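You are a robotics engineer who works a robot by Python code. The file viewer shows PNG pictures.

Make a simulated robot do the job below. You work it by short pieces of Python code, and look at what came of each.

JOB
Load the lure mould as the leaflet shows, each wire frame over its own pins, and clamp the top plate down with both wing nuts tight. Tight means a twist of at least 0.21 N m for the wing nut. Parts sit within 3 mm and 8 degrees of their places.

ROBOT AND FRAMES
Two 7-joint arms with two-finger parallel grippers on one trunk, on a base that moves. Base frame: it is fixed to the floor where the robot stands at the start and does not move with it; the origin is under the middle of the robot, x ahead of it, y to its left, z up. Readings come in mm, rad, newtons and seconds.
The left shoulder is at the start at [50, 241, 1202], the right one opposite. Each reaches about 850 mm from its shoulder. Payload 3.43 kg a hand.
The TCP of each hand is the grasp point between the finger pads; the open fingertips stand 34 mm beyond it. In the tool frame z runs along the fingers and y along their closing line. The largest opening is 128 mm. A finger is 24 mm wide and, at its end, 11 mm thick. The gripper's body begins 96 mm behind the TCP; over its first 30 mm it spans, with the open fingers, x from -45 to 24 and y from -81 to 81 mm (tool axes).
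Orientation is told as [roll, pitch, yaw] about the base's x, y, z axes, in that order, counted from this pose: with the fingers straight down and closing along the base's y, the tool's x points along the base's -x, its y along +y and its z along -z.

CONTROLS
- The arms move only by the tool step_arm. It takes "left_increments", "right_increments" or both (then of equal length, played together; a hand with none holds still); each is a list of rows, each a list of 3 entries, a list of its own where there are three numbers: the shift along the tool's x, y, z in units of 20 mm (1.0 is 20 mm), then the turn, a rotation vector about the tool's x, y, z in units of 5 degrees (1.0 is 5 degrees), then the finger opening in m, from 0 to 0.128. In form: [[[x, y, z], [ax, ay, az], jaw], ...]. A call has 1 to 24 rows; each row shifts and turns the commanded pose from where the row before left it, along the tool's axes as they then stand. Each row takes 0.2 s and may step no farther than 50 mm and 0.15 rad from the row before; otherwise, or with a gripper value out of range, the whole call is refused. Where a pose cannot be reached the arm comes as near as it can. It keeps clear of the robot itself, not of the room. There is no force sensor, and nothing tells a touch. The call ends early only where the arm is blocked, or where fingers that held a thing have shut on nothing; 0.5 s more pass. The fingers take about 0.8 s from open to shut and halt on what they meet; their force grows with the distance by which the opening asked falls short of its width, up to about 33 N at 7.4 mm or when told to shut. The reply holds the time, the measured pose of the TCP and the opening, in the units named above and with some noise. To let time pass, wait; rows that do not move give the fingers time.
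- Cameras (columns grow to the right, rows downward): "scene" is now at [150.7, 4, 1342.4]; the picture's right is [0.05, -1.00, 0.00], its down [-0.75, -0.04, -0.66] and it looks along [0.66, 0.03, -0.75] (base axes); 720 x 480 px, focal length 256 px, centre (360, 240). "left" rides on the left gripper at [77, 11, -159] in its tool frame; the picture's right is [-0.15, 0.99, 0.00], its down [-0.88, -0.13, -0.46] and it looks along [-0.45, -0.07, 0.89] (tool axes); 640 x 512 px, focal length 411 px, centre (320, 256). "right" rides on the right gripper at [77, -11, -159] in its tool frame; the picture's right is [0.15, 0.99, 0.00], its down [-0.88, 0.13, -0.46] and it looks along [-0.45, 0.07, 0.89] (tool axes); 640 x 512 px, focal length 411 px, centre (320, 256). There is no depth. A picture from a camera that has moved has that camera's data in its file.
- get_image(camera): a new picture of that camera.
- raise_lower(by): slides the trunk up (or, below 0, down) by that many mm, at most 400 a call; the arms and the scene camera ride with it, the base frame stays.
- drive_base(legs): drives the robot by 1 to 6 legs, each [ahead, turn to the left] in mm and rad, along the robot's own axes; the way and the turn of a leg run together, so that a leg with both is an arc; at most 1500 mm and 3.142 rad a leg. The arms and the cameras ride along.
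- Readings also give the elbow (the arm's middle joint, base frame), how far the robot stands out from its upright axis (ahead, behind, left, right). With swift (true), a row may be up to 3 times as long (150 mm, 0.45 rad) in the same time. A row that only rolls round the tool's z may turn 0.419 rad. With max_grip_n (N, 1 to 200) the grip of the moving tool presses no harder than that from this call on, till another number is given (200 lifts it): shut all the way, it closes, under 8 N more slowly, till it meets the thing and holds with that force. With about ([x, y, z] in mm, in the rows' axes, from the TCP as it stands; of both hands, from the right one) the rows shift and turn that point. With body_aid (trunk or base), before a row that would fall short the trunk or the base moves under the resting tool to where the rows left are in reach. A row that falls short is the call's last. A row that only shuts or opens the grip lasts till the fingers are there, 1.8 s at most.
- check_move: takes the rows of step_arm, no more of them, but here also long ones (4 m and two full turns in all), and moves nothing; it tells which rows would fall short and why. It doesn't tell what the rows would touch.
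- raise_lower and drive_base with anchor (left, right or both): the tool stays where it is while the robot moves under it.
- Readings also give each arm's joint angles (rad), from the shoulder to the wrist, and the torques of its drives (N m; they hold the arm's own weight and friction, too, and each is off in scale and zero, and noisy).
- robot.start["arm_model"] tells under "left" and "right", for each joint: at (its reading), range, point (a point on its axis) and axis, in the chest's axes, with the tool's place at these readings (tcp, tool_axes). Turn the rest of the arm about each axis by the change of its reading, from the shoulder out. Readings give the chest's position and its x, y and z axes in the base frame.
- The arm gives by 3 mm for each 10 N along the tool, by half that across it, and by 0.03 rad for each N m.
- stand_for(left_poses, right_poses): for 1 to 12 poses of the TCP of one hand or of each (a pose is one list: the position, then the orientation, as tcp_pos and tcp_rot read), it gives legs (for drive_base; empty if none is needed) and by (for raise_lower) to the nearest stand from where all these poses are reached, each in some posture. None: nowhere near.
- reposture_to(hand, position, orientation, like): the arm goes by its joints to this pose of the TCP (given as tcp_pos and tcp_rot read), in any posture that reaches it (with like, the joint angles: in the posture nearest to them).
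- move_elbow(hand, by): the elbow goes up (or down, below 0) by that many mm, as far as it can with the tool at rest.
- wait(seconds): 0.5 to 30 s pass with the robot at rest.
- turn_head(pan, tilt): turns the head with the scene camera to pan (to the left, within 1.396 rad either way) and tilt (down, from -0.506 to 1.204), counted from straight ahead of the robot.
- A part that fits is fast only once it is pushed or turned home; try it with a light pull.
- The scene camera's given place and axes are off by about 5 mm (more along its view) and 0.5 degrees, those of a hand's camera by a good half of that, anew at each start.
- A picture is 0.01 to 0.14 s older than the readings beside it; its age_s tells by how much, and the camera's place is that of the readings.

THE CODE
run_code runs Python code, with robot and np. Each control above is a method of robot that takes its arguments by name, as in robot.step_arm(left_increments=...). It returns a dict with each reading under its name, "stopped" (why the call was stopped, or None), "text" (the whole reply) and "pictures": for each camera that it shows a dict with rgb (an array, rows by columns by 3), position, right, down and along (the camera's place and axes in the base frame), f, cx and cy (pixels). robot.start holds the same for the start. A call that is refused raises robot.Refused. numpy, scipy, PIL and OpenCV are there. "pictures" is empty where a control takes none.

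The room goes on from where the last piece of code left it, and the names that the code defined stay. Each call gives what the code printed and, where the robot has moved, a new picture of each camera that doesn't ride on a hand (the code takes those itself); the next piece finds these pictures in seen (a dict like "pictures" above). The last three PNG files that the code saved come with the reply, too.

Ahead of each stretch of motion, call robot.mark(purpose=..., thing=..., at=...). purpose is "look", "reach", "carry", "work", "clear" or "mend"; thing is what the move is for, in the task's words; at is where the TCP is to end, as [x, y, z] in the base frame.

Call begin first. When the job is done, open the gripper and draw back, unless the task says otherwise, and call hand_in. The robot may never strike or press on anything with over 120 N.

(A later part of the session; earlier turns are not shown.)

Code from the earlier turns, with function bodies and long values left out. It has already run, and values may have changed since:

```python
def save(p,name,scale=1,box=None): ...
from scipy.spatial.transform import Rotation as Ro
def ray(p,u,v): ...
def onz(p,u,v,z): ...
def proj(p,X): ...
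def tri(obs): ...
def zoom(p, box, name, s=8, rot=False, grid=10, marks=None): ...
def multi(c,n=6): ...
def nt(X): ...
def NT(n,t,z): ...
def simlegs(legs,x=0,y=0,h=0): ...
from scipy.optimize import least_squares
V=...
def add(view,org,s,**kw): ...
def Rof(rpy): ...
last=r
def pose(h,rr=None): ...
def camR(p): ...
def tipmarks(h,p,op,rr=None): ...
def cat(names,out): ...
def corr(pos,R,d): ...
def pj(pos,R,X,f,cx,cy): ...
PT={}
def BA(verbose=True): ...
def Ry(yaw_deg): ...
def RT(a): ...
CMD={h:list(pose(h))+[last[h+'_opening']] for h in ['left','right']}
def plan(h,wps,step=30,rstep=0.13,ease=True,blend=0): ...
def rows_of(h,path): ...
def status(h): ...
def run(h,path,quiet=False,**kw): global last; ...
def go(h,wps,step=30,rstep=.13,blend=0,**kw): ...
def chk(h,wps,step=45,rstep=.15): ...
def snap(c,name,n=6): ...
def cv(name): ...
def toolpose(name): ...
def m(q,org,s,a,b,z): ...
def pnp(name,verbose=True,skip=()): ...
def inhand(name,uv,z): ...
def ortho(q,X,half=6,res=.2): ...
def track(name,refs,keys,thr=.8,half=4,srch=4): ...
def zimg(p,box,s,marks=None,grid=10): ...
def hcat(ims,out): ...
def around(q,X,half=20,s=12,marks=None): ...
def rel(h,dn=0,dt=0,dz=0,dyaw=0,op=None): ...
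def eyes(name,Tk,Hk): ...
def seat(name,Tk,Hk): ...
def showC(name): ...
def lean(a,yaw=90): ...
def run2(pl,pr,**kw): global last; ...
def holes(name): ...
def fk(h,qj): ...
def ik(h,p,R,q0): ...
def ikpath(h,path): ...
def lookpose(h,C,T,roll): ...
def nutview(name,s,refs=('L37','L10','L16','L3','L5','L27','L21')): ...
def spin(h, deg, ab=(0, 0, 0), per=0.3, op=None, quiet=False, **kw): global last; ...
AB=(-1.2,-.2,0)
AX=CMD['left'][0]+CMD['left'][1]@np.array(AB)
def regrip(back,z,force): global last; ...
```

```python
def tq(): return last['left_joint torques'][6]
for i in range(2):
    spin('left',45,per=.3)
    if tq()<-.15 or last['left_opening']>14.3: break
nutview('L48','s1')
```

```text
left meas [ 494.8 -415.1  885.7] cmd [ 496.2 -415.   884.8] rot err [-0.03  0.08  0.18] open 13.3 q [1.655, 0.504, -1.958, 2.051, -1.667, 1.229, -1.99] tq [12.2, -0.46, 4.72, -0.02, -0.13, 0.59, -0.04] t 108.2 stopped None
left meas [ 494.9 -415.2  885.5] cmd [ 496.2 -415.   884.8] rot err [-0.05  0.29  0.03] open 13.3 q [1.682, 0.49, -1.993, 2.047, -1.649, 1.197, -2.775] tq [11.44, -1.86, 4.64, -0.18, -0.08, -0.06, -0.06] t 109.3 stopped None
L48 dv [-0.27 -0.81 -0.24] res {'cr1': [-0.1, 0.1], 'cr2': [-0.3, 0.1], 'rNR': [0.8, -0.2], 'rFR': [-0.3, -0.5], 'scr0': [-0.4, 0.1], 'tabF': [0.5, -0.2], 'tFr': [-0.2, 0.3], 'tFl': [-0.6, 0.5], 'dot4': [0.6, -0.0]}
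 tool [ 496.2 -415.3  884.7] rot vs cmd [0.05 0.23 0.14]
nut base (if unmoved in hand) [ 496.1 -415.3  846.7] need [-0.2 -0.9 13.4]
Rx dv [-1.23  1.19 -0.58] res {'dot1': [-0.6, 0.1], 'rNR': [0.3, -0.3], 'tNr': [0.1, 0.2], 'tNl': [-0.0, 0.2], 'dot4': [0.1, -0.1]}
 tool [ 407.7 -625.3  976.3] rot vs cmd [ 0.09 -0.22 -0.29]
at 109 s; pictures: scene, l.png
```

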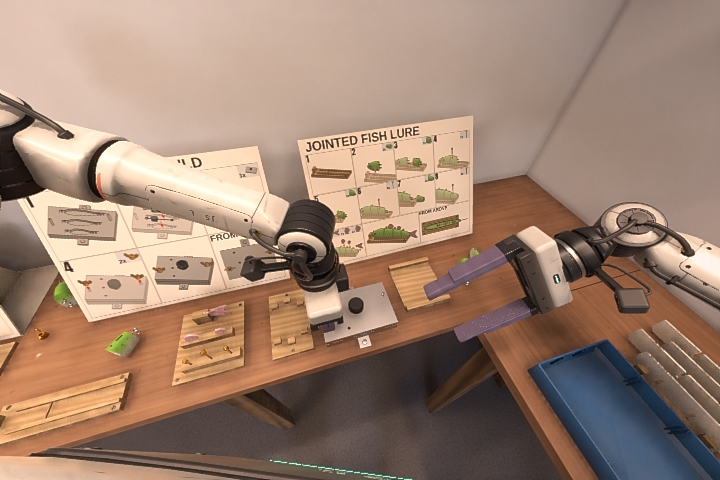

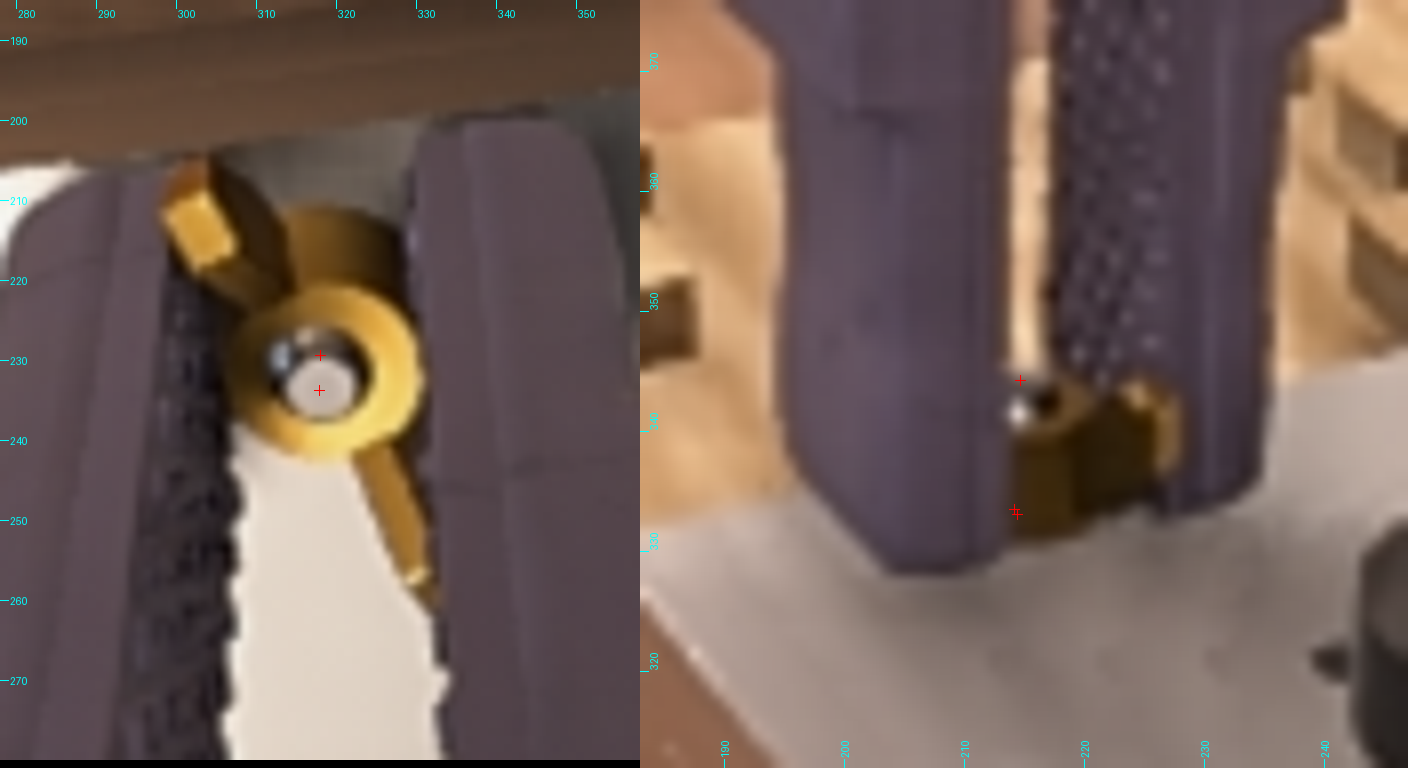

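```python
regrip(182,884.3,10)
for a in [92,45,45]:
    spin('left',a,per=.33)
    if tq()<-.15 or last['left_opening']>14.3: break
nutview('L49','s1')
```

```text
left meas [ 495.6 -416.4  885. ] cmd [ 496.2 -415.   884.3] rot err [-0.02  0.18  0.  ] open 13.3 q [1.593, 0.52, -1.892, 2.046, -1.695, 1.286, 0.389] tq [11.87, -1.7, 5.67, -0.13, -0.08, -0.01, 0.0] t 115.0 stopped None
left meas [ 495.2 -415.9  884.9] cmd [ 496.2 -415.   884.3] rot err [ 0.19  0.45 -0.13] open 13.3 q [1.62, 0.503, -1.943, 2.037, -1.684, 1.244, -1.216] tq [12.82, -2.12, 6.16, -1.0, -0.46, -0.3, -0.05] t 116.6 stopped None
left meas [ 494.4 -415.5  885.8] cmd [ 496.2 -415.   884.3] rot err [-0.1   0.35  0.24] open 13.3 q [1.634, 0.503, -1.958, 2.04, -1.681, 1.229, -1.993] tq [13.27, -0.66, 5.7, -0.85, -0.83, -0.07, -0.05] t 117.7 stopped None
left meas [ 494.6 -415.7  885.9] cmd [ 496.2 -415.   884.3] rot err [0.34 0.38 0.03] open 13.3 q [1.67, 0.483, -1.997, 2.037, -1.658, 1.197, -2.775] tq [13.2, -1.24, 7.15, -1.59, -0.73, -0.17, -0.06] t 118.8 stopped None
L49 dv [0.   0.36 0.05] res {'cr1': [-0.2, -0.0], 'cr2': [-0.2, 0.1], 'rNR': [0.8, -0.2], 'rFR': [-0.2, -0.3], 'scr0': [-0.2, -0.1], 'tabF': [0.4, -0.2], 'tFr': [-0.3, 0.3], 'tFl': [-0.5, 0.5], 'dot4': [0.5, 0.0]}
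 tool [ 496.1 -415.3  883.6] rot vs cmd [0.27 0.23 0.01]
nut base (if unmoved in hand) [ 496.  -415.1  845.5] need [-0.1 -1.1 14.6]
Rx dv [-1.28  1.1  -0.77] res {'dot1': [-0.6, 0.0], 'rNR': [0.2, -0.2], 'tNr': [0.1, 0.1], 'tNl': [-0.1, 0.3], 'dot4': [0.3, 0.1]}
 tool [ 407.6 -625.2  976.9] rot vs cmd [ 0.08 -0.28 -0.28]
at 119 s; pictures: scene, l.png
```

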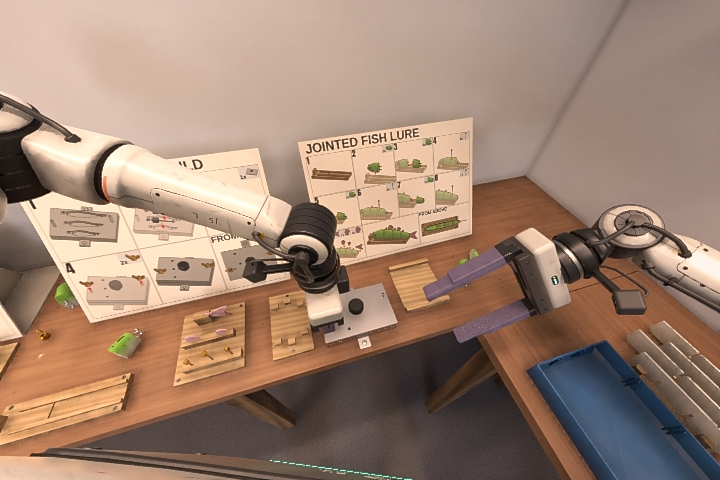

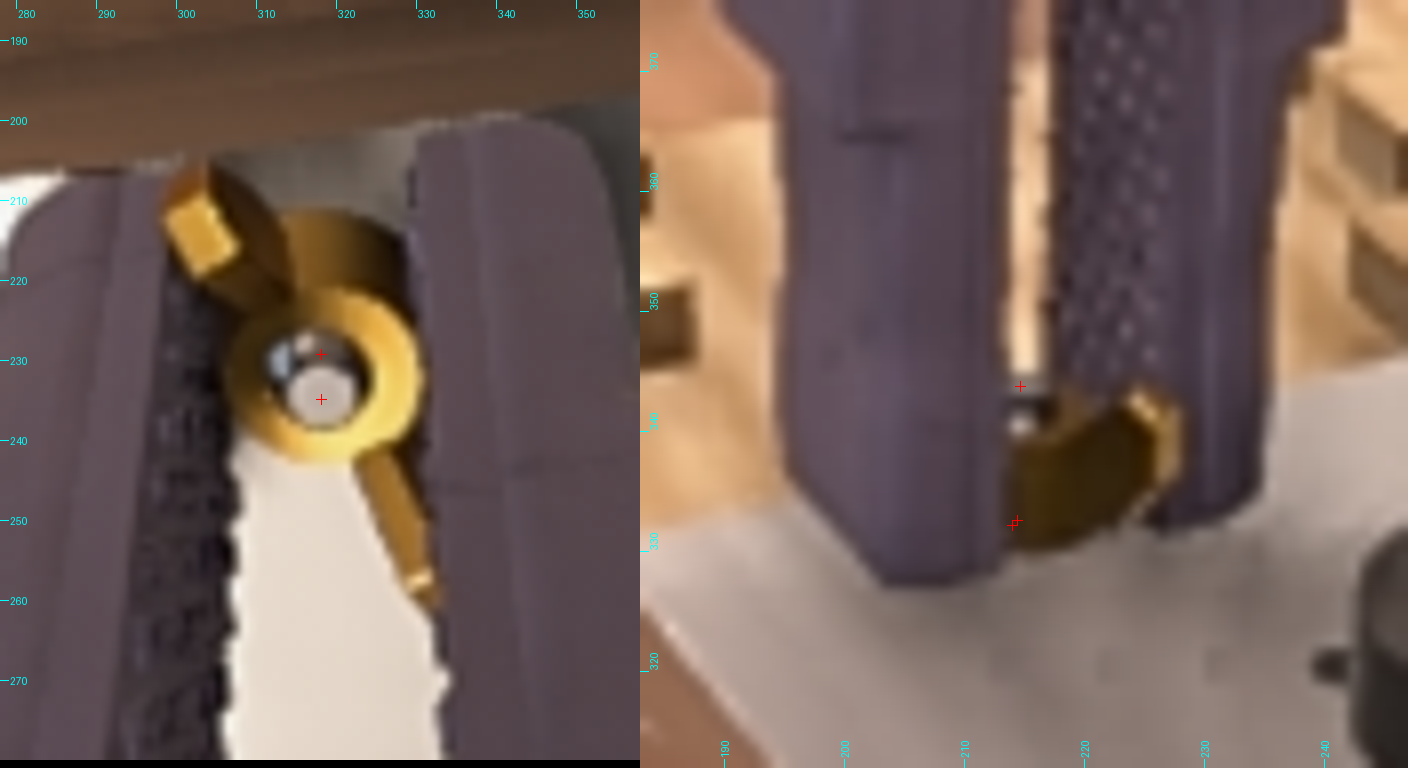

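```python
regrip(182,884.3,12)
turned=0
for a in [45,25,25,25,20,20,20]:
    spin('left',a,per=.3);turned+=a
    if tq()<-.12 or last['left_opening']>14.0: break
print(turned)
nutview('L50','s1')
```

```text
left meas [ 495.3 -415.3  885.8] cmd [ 496.2 -415.   884.3] rot err [0.16 0.2  0.29] open 12.9 q [1.557, 0.525, -1.866, 2.042, -1.719, 1.311, 0.393] tq [11.91, -1.55, 5.72, 0.07, -0.02, -0.01, -0.02] t 124.7 stopped None
left meas [ 495.2 -415.3  885.8] cmd [ 496.2 -415.   884.3] rot err [ 0.04  0.11 -0.26] open 12.9 q [1.585, 0.518, -1.902, 2.044, -1.71, 1.278, -0.394] tq [12.19, -2.06, 5.48, -0.01, 0.05, -0.04, -0.04] t 125.9 stopped None
left meas [ 495.2 -415.2  885.8] cmd [ 496.2 -415.   884.3] rot err [-0.24  0.09 -0.24] open 12.9 q [1.604, 0.517, -1.923, 2.046, -1.702, 1.255, -0.829] tq [12.36, -1.18, 4.82, -0.63, -0.08, 0.48, 0.07] t 126.7 stopped None
left meas [ 495.2 -415.2  885.7] cmd [ 496.2 -415.   884.3] rot err [-0.    0.36 -0.11] open 12.9 q [1.613, 0.511, -1.934, 2.042, -1.693, 1.25, -1.264] tq [12.52, -0.23, 4.62, -0.23, -0.11, 0.71, -0.05] t 127.4 stopped None
left meas [ 495.2 -414.9  885.7] cmd [ 496.2 -415.   884.3] rot err [-0.34  0.1   0.14] open 12.9 q [1.637, 0.51, -1.955, 2.051, -1.684, 1.227, -1.695] tq [13.0, -0.14, 4.75, -0.78, -0.57, 0.7, -0.07] t 128.1 stopped None
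left meas [ 495.3 -415.   885.7] cmd [ 496.2 -415.   884.3] rot err [-0.08  0.1   0.09] open 12.8 q [1.644, 0.503, -1.965, 2.046, -1.677, 1.22, -2.042] tq [11.54, -1.79, 5.13, -0.54, -0.08, 0.21, 0.03] t 129.1 stopped None
left meas [ 495.3 -415.1  885.7] cmd [ 496.2 -415.   884.3] rot err [-0.04  0.2  -0.08] open 12.8 q [1.646, 0.492, -1.988, 2.039, -1.684, 1.201, -2.391] tq [12.09, -1.08, 5.56, 0.07, 0.13, 0.04, 0.06] t 130.0 stopped None
left meas [ 495.3 -415.1  885.6] cmd [ 496.2 -415.   884.3] rot err [-0.07  0.16  0.15] open 12.8 q [1.651, 0.489, -1.993, 2.037, -1.681, 1.196, -2.737] tq [11.6, -2.16, 4.54, -0.08, -0.01, -0.11, -0.06] t 130.7 stopped None
180
L50 dv [-0.65  0.37  1.05] res {'cr1': [0.2, 0.2], 'cr2': [-0.3, -0.0], 'rNR': [0.9, -0.1], 'rFR': [-0.3, -0.5], 'scr0': [-0.3, 0.1], 'tabF': [0.4, 0.0], 'tFr': [-0.3, 0.2], 'tFl': [-0.8, 0.4], 'dot4': [0.4, -0.1]}
 tool [ 496.1 -415.2  884.5] rot vs cmd [-0.06  0.17  0.17]
nut base (if unmoved in hand) [ 496.  -415.2  846.4] need [-0.1 -1.  13.7]
Rx dv [-1.27  1.16 -0.71] res {'dot1': [-0.6, 0.1], 'rNR': [0.2, -0.3], 'tNr': [0.1, 0.1], 'tNl': [-0.1, 0.3], 'dot4': [0.3, 0.0]}
 tool [ 407.7 -625.4  976.9] rot vs cmd [ 0.09 -0.31 -0.26]
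at 131 s; pictures: scene, l.png
```

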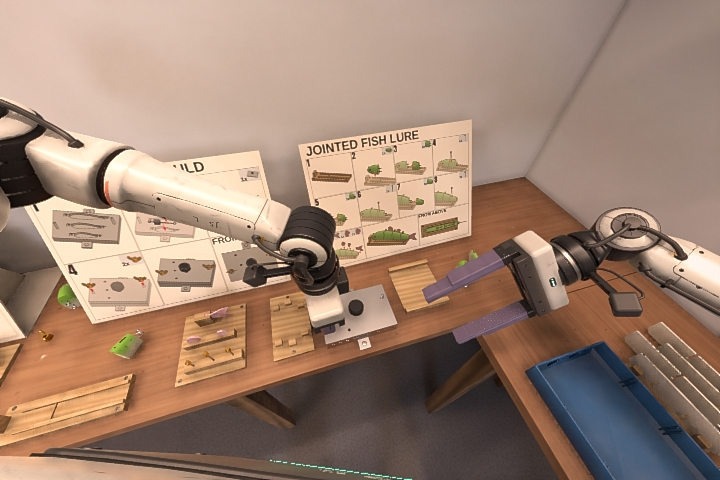

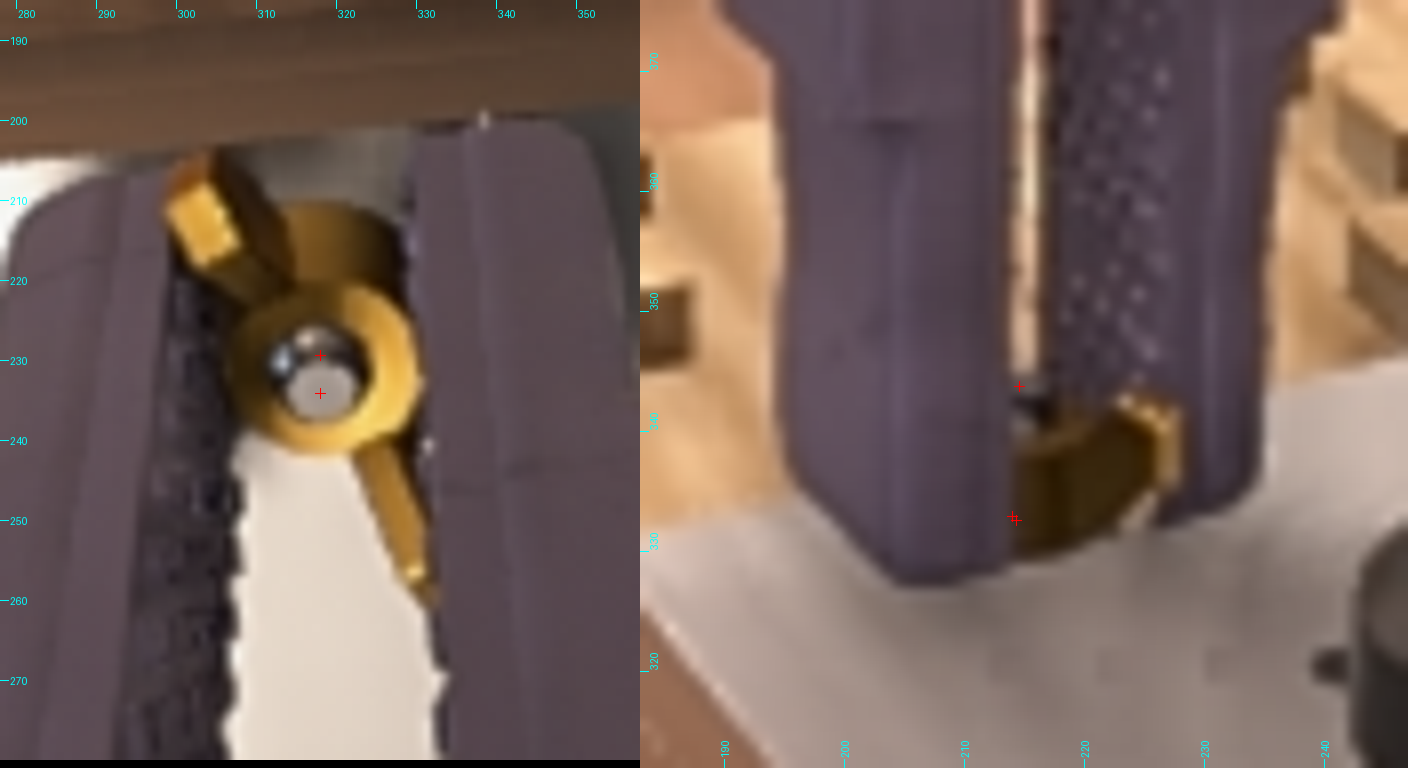

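```python
regrip(180,884.0,12)
turned=0
for a in [30,30,30,30,30,30]:
    spin('left',a,per=.3);turned+=a
    if tq()<-.12 or last['left_opening']>14.0: break
print(turned,last['chest position'])
nutview('L51','s1')
```

```text
left meas [ 496.3 -415.7  885.6] cmd [ 496.2 -415.   884. ] rot err [-0.05 -0.02 -0.05] open 12.8 q [1.511, 0.531, -1.857, 2.037, -1.765, 1.312, 0.389] tq [11.75, -1.48, 5.63, 0.51, -0.2, 0.04, 0.04] t 136.7 stopped None
left meas [ 496.3 -415.5  885.5] cmd [ 496.2 -415.   884. ] rot err [-0.35 -0.02  0.09] open 12.8 q [1.531, 0.529, -1.878, 2.039, -1.756, 1.292, -0.133] tq [12.1, -0.5, 4.65, 0.51, 0.09, 0.56, -0.04] t 137.5 stopped None
left meas [ 496.3 -415.6  885.5] cmd [ 496.2 -415.   884. ] rot err [-0.08 -0.01  0.01] open 12.8 q [1.564, 0.515, -1.915, 2.035, -1.737, 1.264, -0.649] tq [12.08, -2.01, 5.12, 0.2, 0.05, 0.18, -0.06] t 138.2 stopped None
left meas [ 496.4 -415.6  885.4] cmd [ 496.2 -415.   884. ] rot err [-0.17  0.24 -0.18] open 12.8 q [1.58, 0.513, -1.932, 2.033, -1.724, 1.246, -1.18] tq [12.83, -0.28, 5.05, -0.9, -0.45, 0.57, -0.07] t 139.0 stopped None
left meas [ 496.4 -415.7  885.4] cmd [ 496.2 -415.   884. ] rot err [-0.21  0.2  -0.2 ] open 12.8 q [1.609, 0.501, -1.963, 2.033, -1.71, 1.22, -1.696] tq [12.24, -0.99, 4.55, -0.24, -0.08, 0.74, 0.01] t 139.9 stopped None
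left meas [ 496.5 -415.6  885.3] cmd [ 496.2 -415.   884. ] rot err [-0.17  0.34  0.12] open 12.8 q [1.62, 0.497, -1.977, 2.032, -1.702, 1.206, -2.218] tq [12.43, -1.7, 4.95, -0.17, -0.05, 0.32, -0.06] t 140.6 stopped None
left meas [ 496.3 -415.6  885.3] cmd [ 496.2 -415.   884. ] rot err [-0.21 -0.09 -0.13] open 12.7 q [1.649, 0.485, -2.009, 2.035, -1.691, 1.178, -2.735] tq [11.95, -1.76, 5.2, -0.59, -0.04, -0.07, -0.05] t 141.3 stopped None
180 [257.1, -294.3, 1223.0]
L51 dv [ 0.31 -1.15  0.09] res {'cr1': [-0.1, 0.1], 'cr2': [-0.4, 0.0], 'rNR': [0.7, -0.5], 'rFR': [-0.4, -0.6], 'scr0': [-0.5, -0.4], 'tabF': [0.3, -0.2], 'tNl': [1.3, 0.9], 'tFr': [-0.4, 0.3], 'tFl': [-0.9, 0.6], 'dot4': [0.5, 0.0]}
 tool [ 496.3 -415.5  884.1] rot vs cmd [-0.19  0.15  0.07]
nut base (if unmoved in hand) [ 496.2 -415.5  846. ] need [-0.3 -0.6 14.1]
Rx dv [-1.19  1.16 -0.69] res {'dot1': [-0.5, 0.1], 'rNR': [0.1, -0.3], 'tNr': [0.1, 0.1], 'tNl': [-0.1, 0.2], 'dot4': [0.2, 0.1]}
 tool [ 407.7 -625.4  976.9] rot vs cmd [ 0.08 -0.29 -0.29]
at 141 s; pictures: scene, l.png
```

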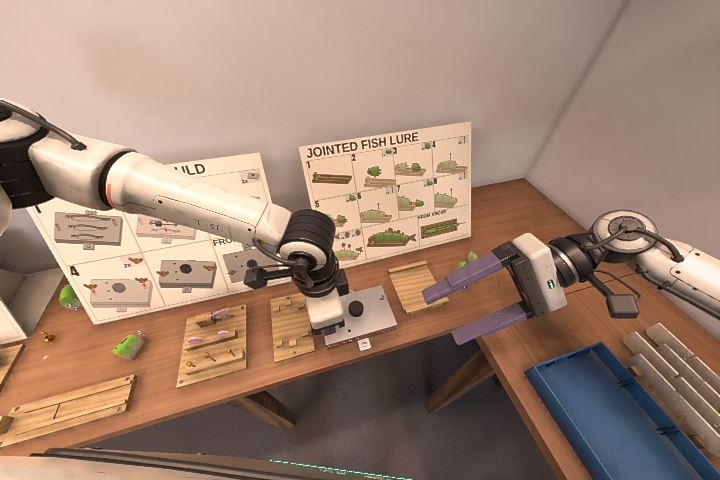

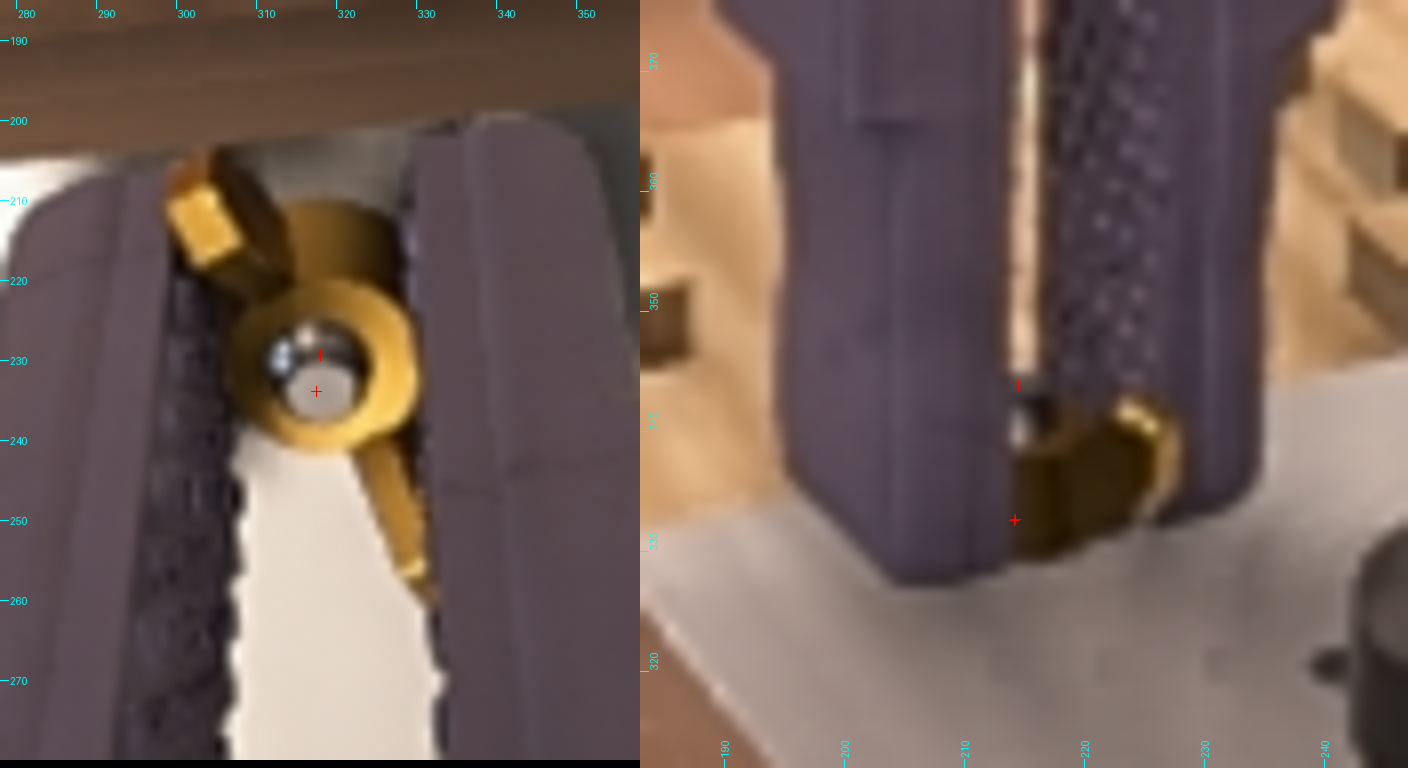

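```python
from scipy.ndimage import map_coordinates
def shift(a,b,mask_fn):
    A=V[a][1]['rgb'].astype(float);B=V[b][1]['rgb'].astype(float)
    yy,xx=np.mgrid[200:270,290:345];mk=mask_fn(xx+.5,yy+.5);x,y=xx[mk],yy[mk]
    f=lambda d:np.concatenate([map_coordinates(B[...,c],[y+d[1],x+d[0]],order=1)*d[2]-A[y,x,c] for c in range(3)])
    return least_squares(f,[0.1,0.1,1],diff_step=1e-2,loss='soft_l1',f_scale=10).x[:2]
for b in ['L48','L49','L50','L51']:
    s=shift('L50',b,lambda x,y:(np.hypot(x-318,y-234)<4.8)&(y<235));h=shift('L50',b,lambda x,y:(np.hypot(x-318,y-231)>8.5)&(np.hypot(x-318,y-231)<13)&(abs(x-318)<7))
    print(b,s.round(2),h.round(2),((s[1]-h[1])/.74).round(2))
hcat([zimg(V[b][1],(303,212,333,250),8) for b in ['L44','L46','L48','L49','L50','L51']],'l.png')
```

```text
L48 [-0.08 -0.43] [-0.51  0.19] -0.84
L49 [-0.07  0.52] [-0.32  0.9 ] -0.52
L50 [ 0. -0.] [0. 0.] -0.0
L51 [-0.09  0.03] [-0.14 -0.34] 0.5
at 141 s; pictures: l.png
```

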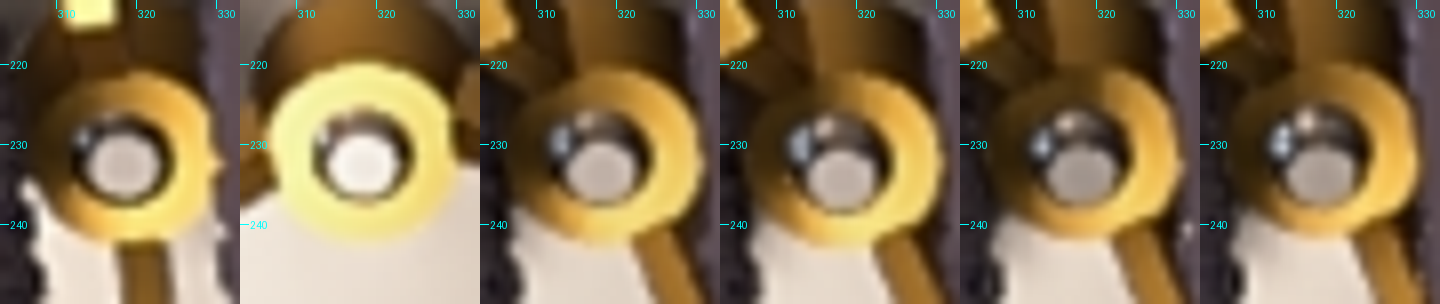

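```python
regrip(180,883.7,12)
turned=0
for a in [45,35,35,35,30]:
    spin('left',a,per=.3);turned+=a
    if tq()<-.12 or last['left_opening']>14.0: break
print(turned,last['chest position'])
nutview('L52','s1')
```

```text
left meas [ 495.6 -416.3  885.1] cmd [ 496.2 -415.   883.7] rot err [0.04 0.2  0.23] open 13.0 q [1.517, 0.527, -1.855, 2.03, -1.751, 1.314, 0.387] tq [11.67, -1.05, 5.92, 0.06, -0.03, -0.03, -0.01] t 147.2 stopped None
left meas [ 494.8 -416.5  884.7] cmd [ 496.2 -415.   883.7] rot err [-0.06  0.15 -0.38] open 13.0 q [1.559, 0.517, -1.906, 2.035, -1.738, 1.271, -0.394] tq [11.21, -1.05, 3.9, -0.15, 0.17, 0.68, -0.06] t 148.4 stopped None
left meas [ 494.8 -416.1  884.7] cmd [ 496.2 -415.   883.7] rot err [-0.22 -0.08  0.3 ] open 13.6 q [1.576, 0.511, -1.927, 2.039, -1.731, 1.253, -0.99] tq [11.93, -1.77, 4.95, 0.56, -0.1, 0.37, -0.31] t 149.5 stopped None
80 [257.2, -293.7, 1222.4]
L52 dv [-0.09 -1.25 -0.49] res {'dot1': [1.2, 0.5], 'dot2': [0.2, -1.2], 'rNR': [0.0, 0.2], 'rNL': [0.2, -0.7], 'scr0': [0.5, -0.3], 'tNr': [0.4, -0.5], 'tNl': [0.5, 0.3], 'tFr': [0.9, -1.5], 'tFl': [-4.7, 3.1]}
 tool [ 494.6 -416.8  885. ] rot vs cmd [-0.07 -0.24  0.19]
nut base (if unmoved in hand) [ 494.7 -416.9  847. ] need [ 1.2  0.8 13.1]
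Rx dv [-1.25  1.11 -0.81] res {'dot1': [-0.5, 0.1], 'rNR': [0.2, -0.3], 'tNr': [0.1, 0.1], 'tNl': [-0.1, 0.2], 'dot4': [0.3, 0.2]}
 tool [ 407.7 -625.5  976.9] rot vs cmd [ 0.08 -0.29 -0.28]
at 149 s; pictures: scene, l.png
```

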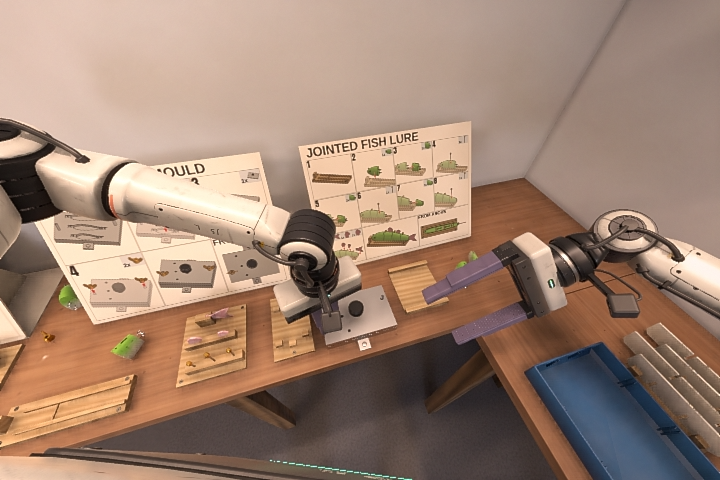

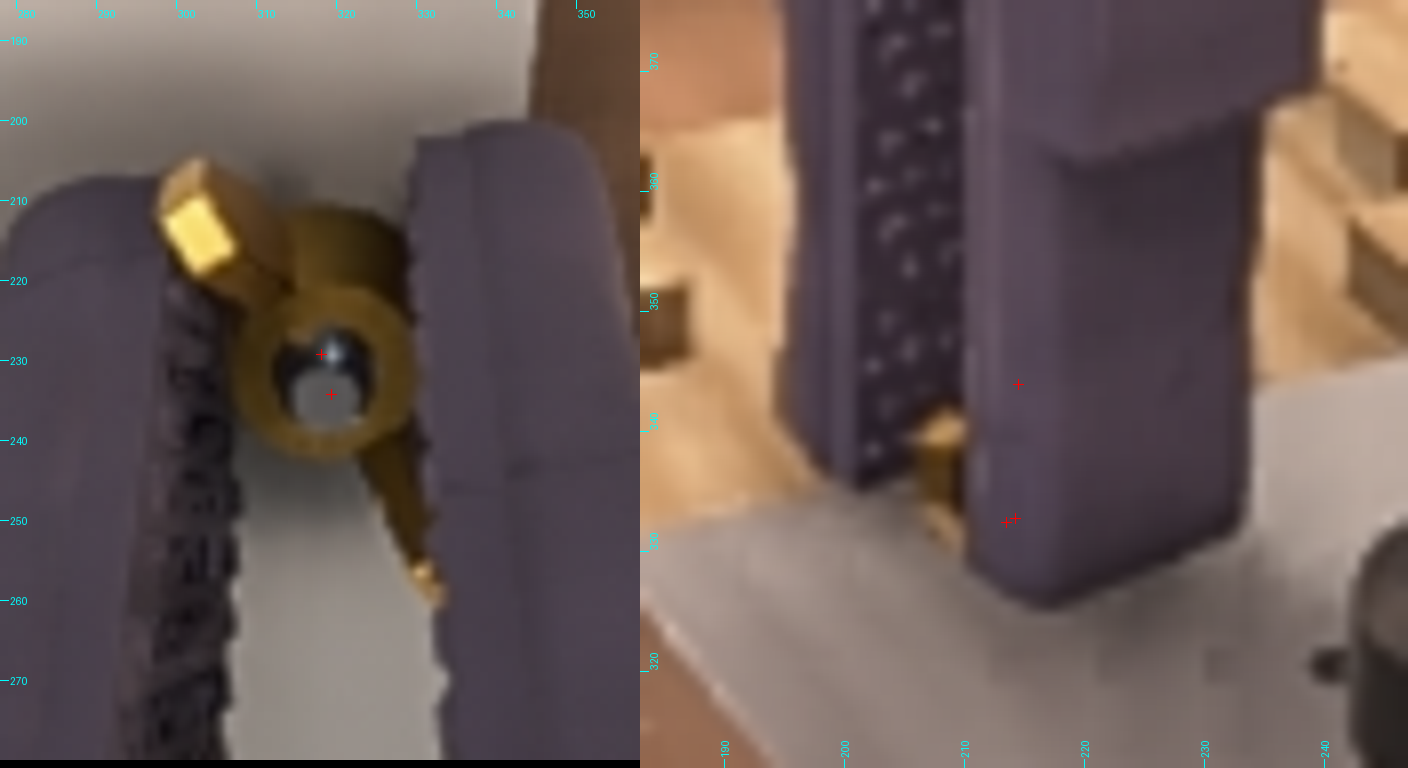

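```python
spin('left',7,per=.07,max_grip_n=16)
nutview('L53','s1')
```

```text
left meas [ 494.9 -416.1  884.7] cmd [ 496.2 -415.   883.7] rot err [-0.1   0.2   0.77] open 13.6 q [1.58, 0.511, -1.929, 2.033, -1.724, 1.25, -1.112] tq [12.67, -1.22, 4.73, -0.55, -0.67, 0.88, -0.28] t 150.2 stopped None
L53 dv [-0.12 -0.2  -0.21] res {'dot1': [0.4, 0.3], 'dot2': [0.2, -0.2], 'rNR': [-0.0, 0.5], 'rNL': [0.0, -0.1], 'scr0': [0.2, 0.0], 'tNr': [-0.3, -0.5], 'tNl': [-0.1, 0.2], 'tFr': [-0.4, -0.4]}
 tool [ 495.1 -416.5  884.4] rot vs cmd [-0.11  0.37  0.61]
nut base (if unmoved in hand) [ 494.8 -416.5  846.3] need [ 1.1  0.4 13.8]
Rx dv [-1.21  1.1  -0.75] res {'dot1': [-0.5, 0.1], 'rNR': [0.1, -0.3], 'tNr': [0.1, 0.1], 'tNl': [-0.0, 0.2], 'dot4': [0.1, 0.2]}
 tool [ 407.5 -625.7  976.9] rot vs cmd [ 0.08 -0.28 -0.3 ]
at 150 s; pictures: scene, l.png
```

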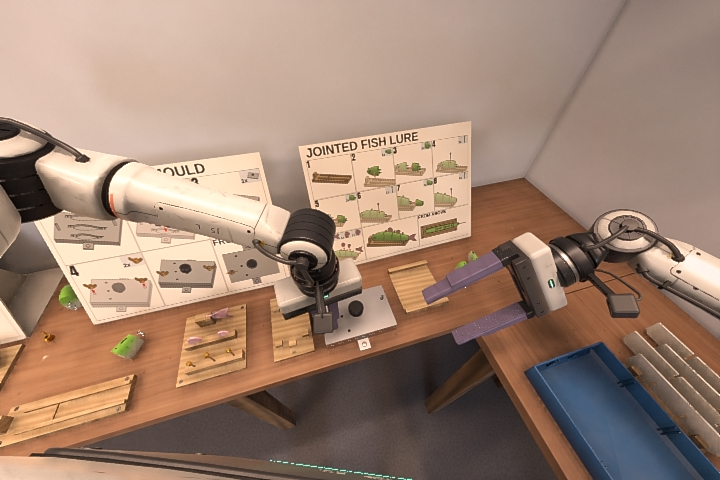

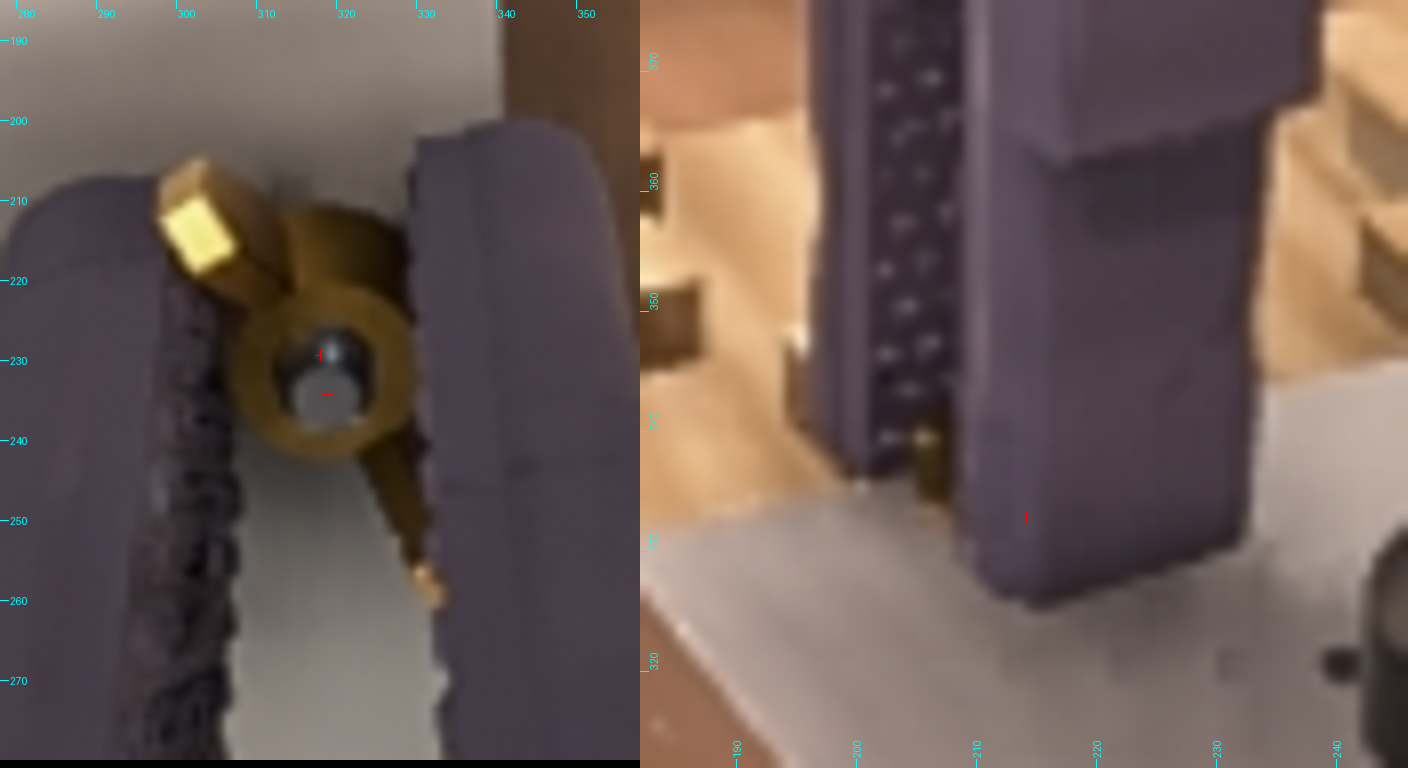

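```python
spin('left',8,per=.07,max_grip_n=18)
nutview('L54','s1')
```

```text
left meas [ 494.9 -416.   884.7] cmd [ 496.2 -415.   883.7] rot err [-0.15  0.07  0.92] open 13.7 q [1.583, 0.511, -1.934, 2.037, -1.724, 1.246, -1.244] tq [12.74, -0.56, 4.5, -0.16, -0.73, 0.92, -0.42] t 151.2 stopped None
L54 dv [ 0.28 -0.87  0.1 ] res {'dot1': [0.4, 0.0], 'dot2': [-0.0, -0.1], 'rNR': [0.0, 0.5], 'rFL': [0.1, -0.3], 'rNL': [-0.1, -0.0], 'scr0': [0.3, 0.2], 'tNr': [-0.4, -0.6], 'tNl': [-0.2, 0.1]}
 tool [ 494.9 -416.2  884.4] rot vs cmd [-0.15  0.19  0.95]
nut base (if unmoved in hand) [ 494.7 -416.3  846.4] need [ 1.2  0.2 13.7]
Rx dv [-1.25  1.1  -0.77] res {'dot1': [-0.5, 0.1], 'rNR': [0.2, -0.3], 'tNr': [0.1, 0.1], 'tNl': [-0.0, 0.2], 'dot4': [0.2, 0.2]}
 tool [ 407.6 -625.7  976.8] rot vs cmd [ 0.08 -0.28 -0.3 ]
at 151 s; pictures: scene, l.png
```

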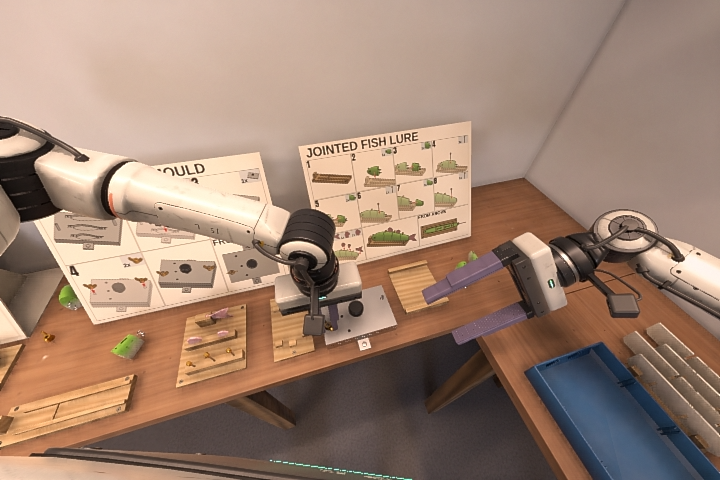

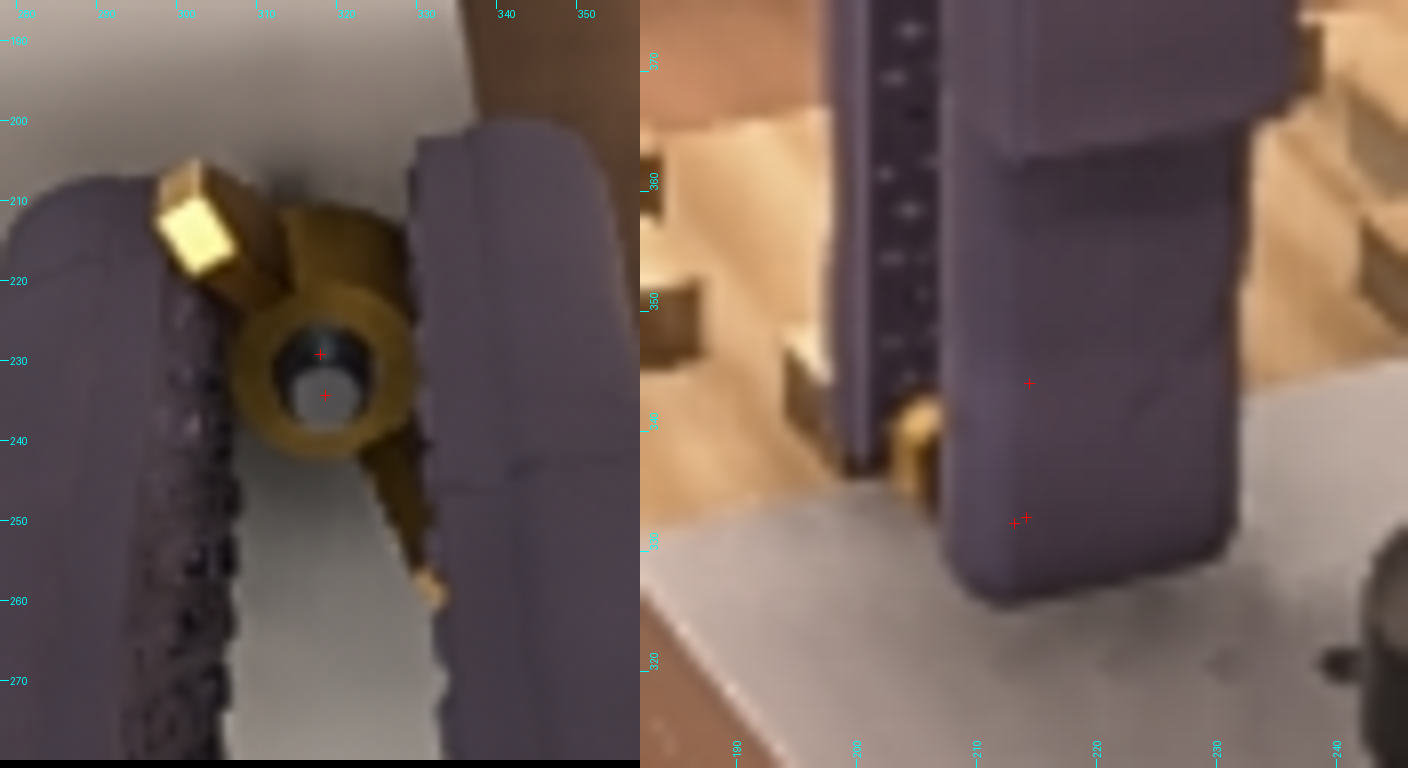

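```python
print([m(cv('S0'),(200,205),12,a,b,818.3) for a,b in [(395,372),(465,345)]])
tl=NT(644.4,148.6,893);p0=CMD['left'][0]
wps=[(p0+[0,0,50],None,30),(NT(510,-360,975),RT(3),30),(NT(600,95,975),RT(33),30),(tl+[0,0,40],RT(37.4),30),(tl,RT(37.4),30)]
print(ikpath('left',plan('left',wps)))
robot.mark(purpose="clear",thing="first wing nut",at=(p0+[0,0,50]).tolist())
go('left',[(None,None,30)],quiet=True)
robot.mark(purpose="reach",thing="second wing nut",at=(tl-[0,0,37]).tolist())
go('left',wps,step=34,blend=.9)
snap('left','L55');q=cv('L55')
snap('right','R55');qr=cv('R55')
hcat([zimg(q,(250,150,390,280),7,marks=[proj(q,PT[k]) for k in['n2','n2a','n2b']]),around(qr,PT['s1'],25,12).rotate(90)],'l.png')
```

```text
[array([707.1, 126.6, 818.3]), array([711. , 111.2, 818.3])]
[ 1.8   1.75 -2.05  1.37 -1.56  1.31 -2.47]
left meas [643.8 147.2 892.5] cmd [644.4 148.6 893. ] rot err [-0.04 -0.18 -0.17] open 29.4 q [1.847, 1.761, -2.054, 1.386, -1.581, 1.349, -2.468] tq [3.22, -5.06, 6.06, -0.51, -0.14, -0.06, 0.05] t 156.8 stopped None
at 157 s; pictures: scene, l.png
```

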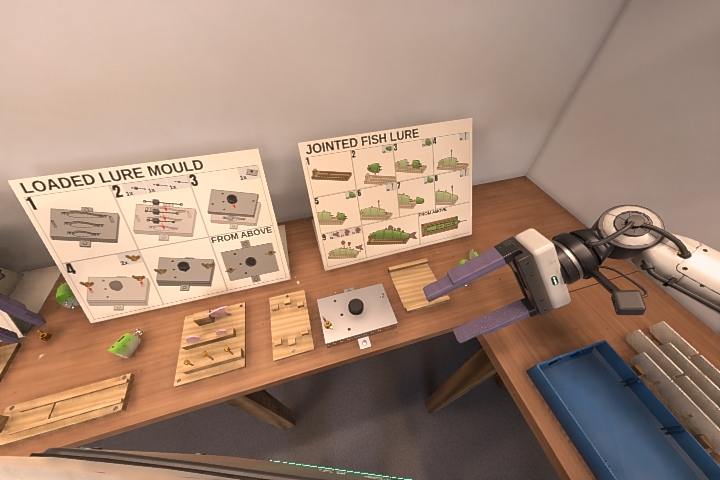

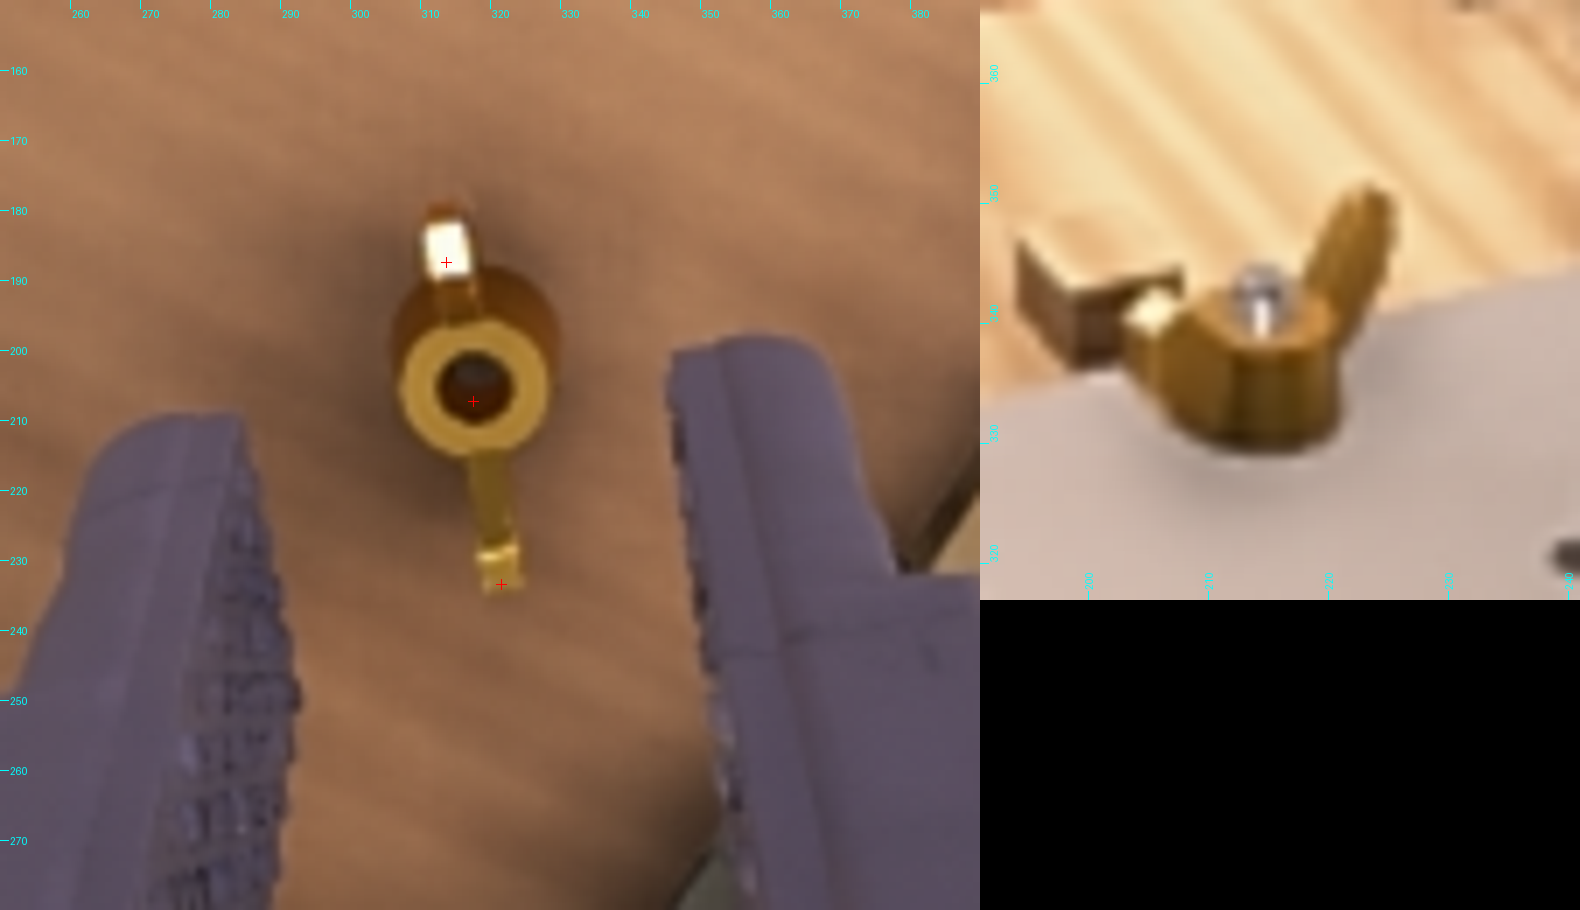

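```python
t_,R_=toolpose('L55');N=onz(q,250+475/7,150+388/7,827.6);d=nt(N-t_);print(d,nt(t_),R_.T@(N-t_))
dz=856.2-t_[2]
go('left',[rel('left',d[0]-.2,d[1]-.2,dz,0,24)],step=14)
go('left',[(None,None,0)],max_grip_n=22)
snap('left','L56');q=cv('L56');t_,R_=toolpose('L56');print(nt(t_))
hcat([zimg(cv('L36'),(280,180,360,280),8),zimg(q,(280,180,360,280),8)],'l.png')
```

```text
[  0.9   0.  -64.5] [643.6 146.9 892.1] [-0.72416512 -0.34505967 64.46758322]
left meas [643.7 147.2 858.1] cmd [645.1 148.4 857.1] rot err [-0.05  0.03  0.17] open 23.5 q [1.777, 1.724, -2.103, 1.358, -1.531, 1.243, -2.466] tq [4.09, -4.09, 5.75, -1.03, -0.03, 0.04, 0.0] t 158.6 stopped None
left meas [643.7 147.2 858.1] cmd [645.1 148.4 857.1] rot err [-0.05  0.03  0.17] open 12.8 q [1.777, 1.724, -2.103, 1.358, -1.531, 1.243, -2.466] tq [3.84, -4.38, 5.91, -1.04, -0.04, 0.04, 0.0] t 159.4 stopped None
[643.4 146.5 856.9]
at 159 s; pictures: scene, l.png
```

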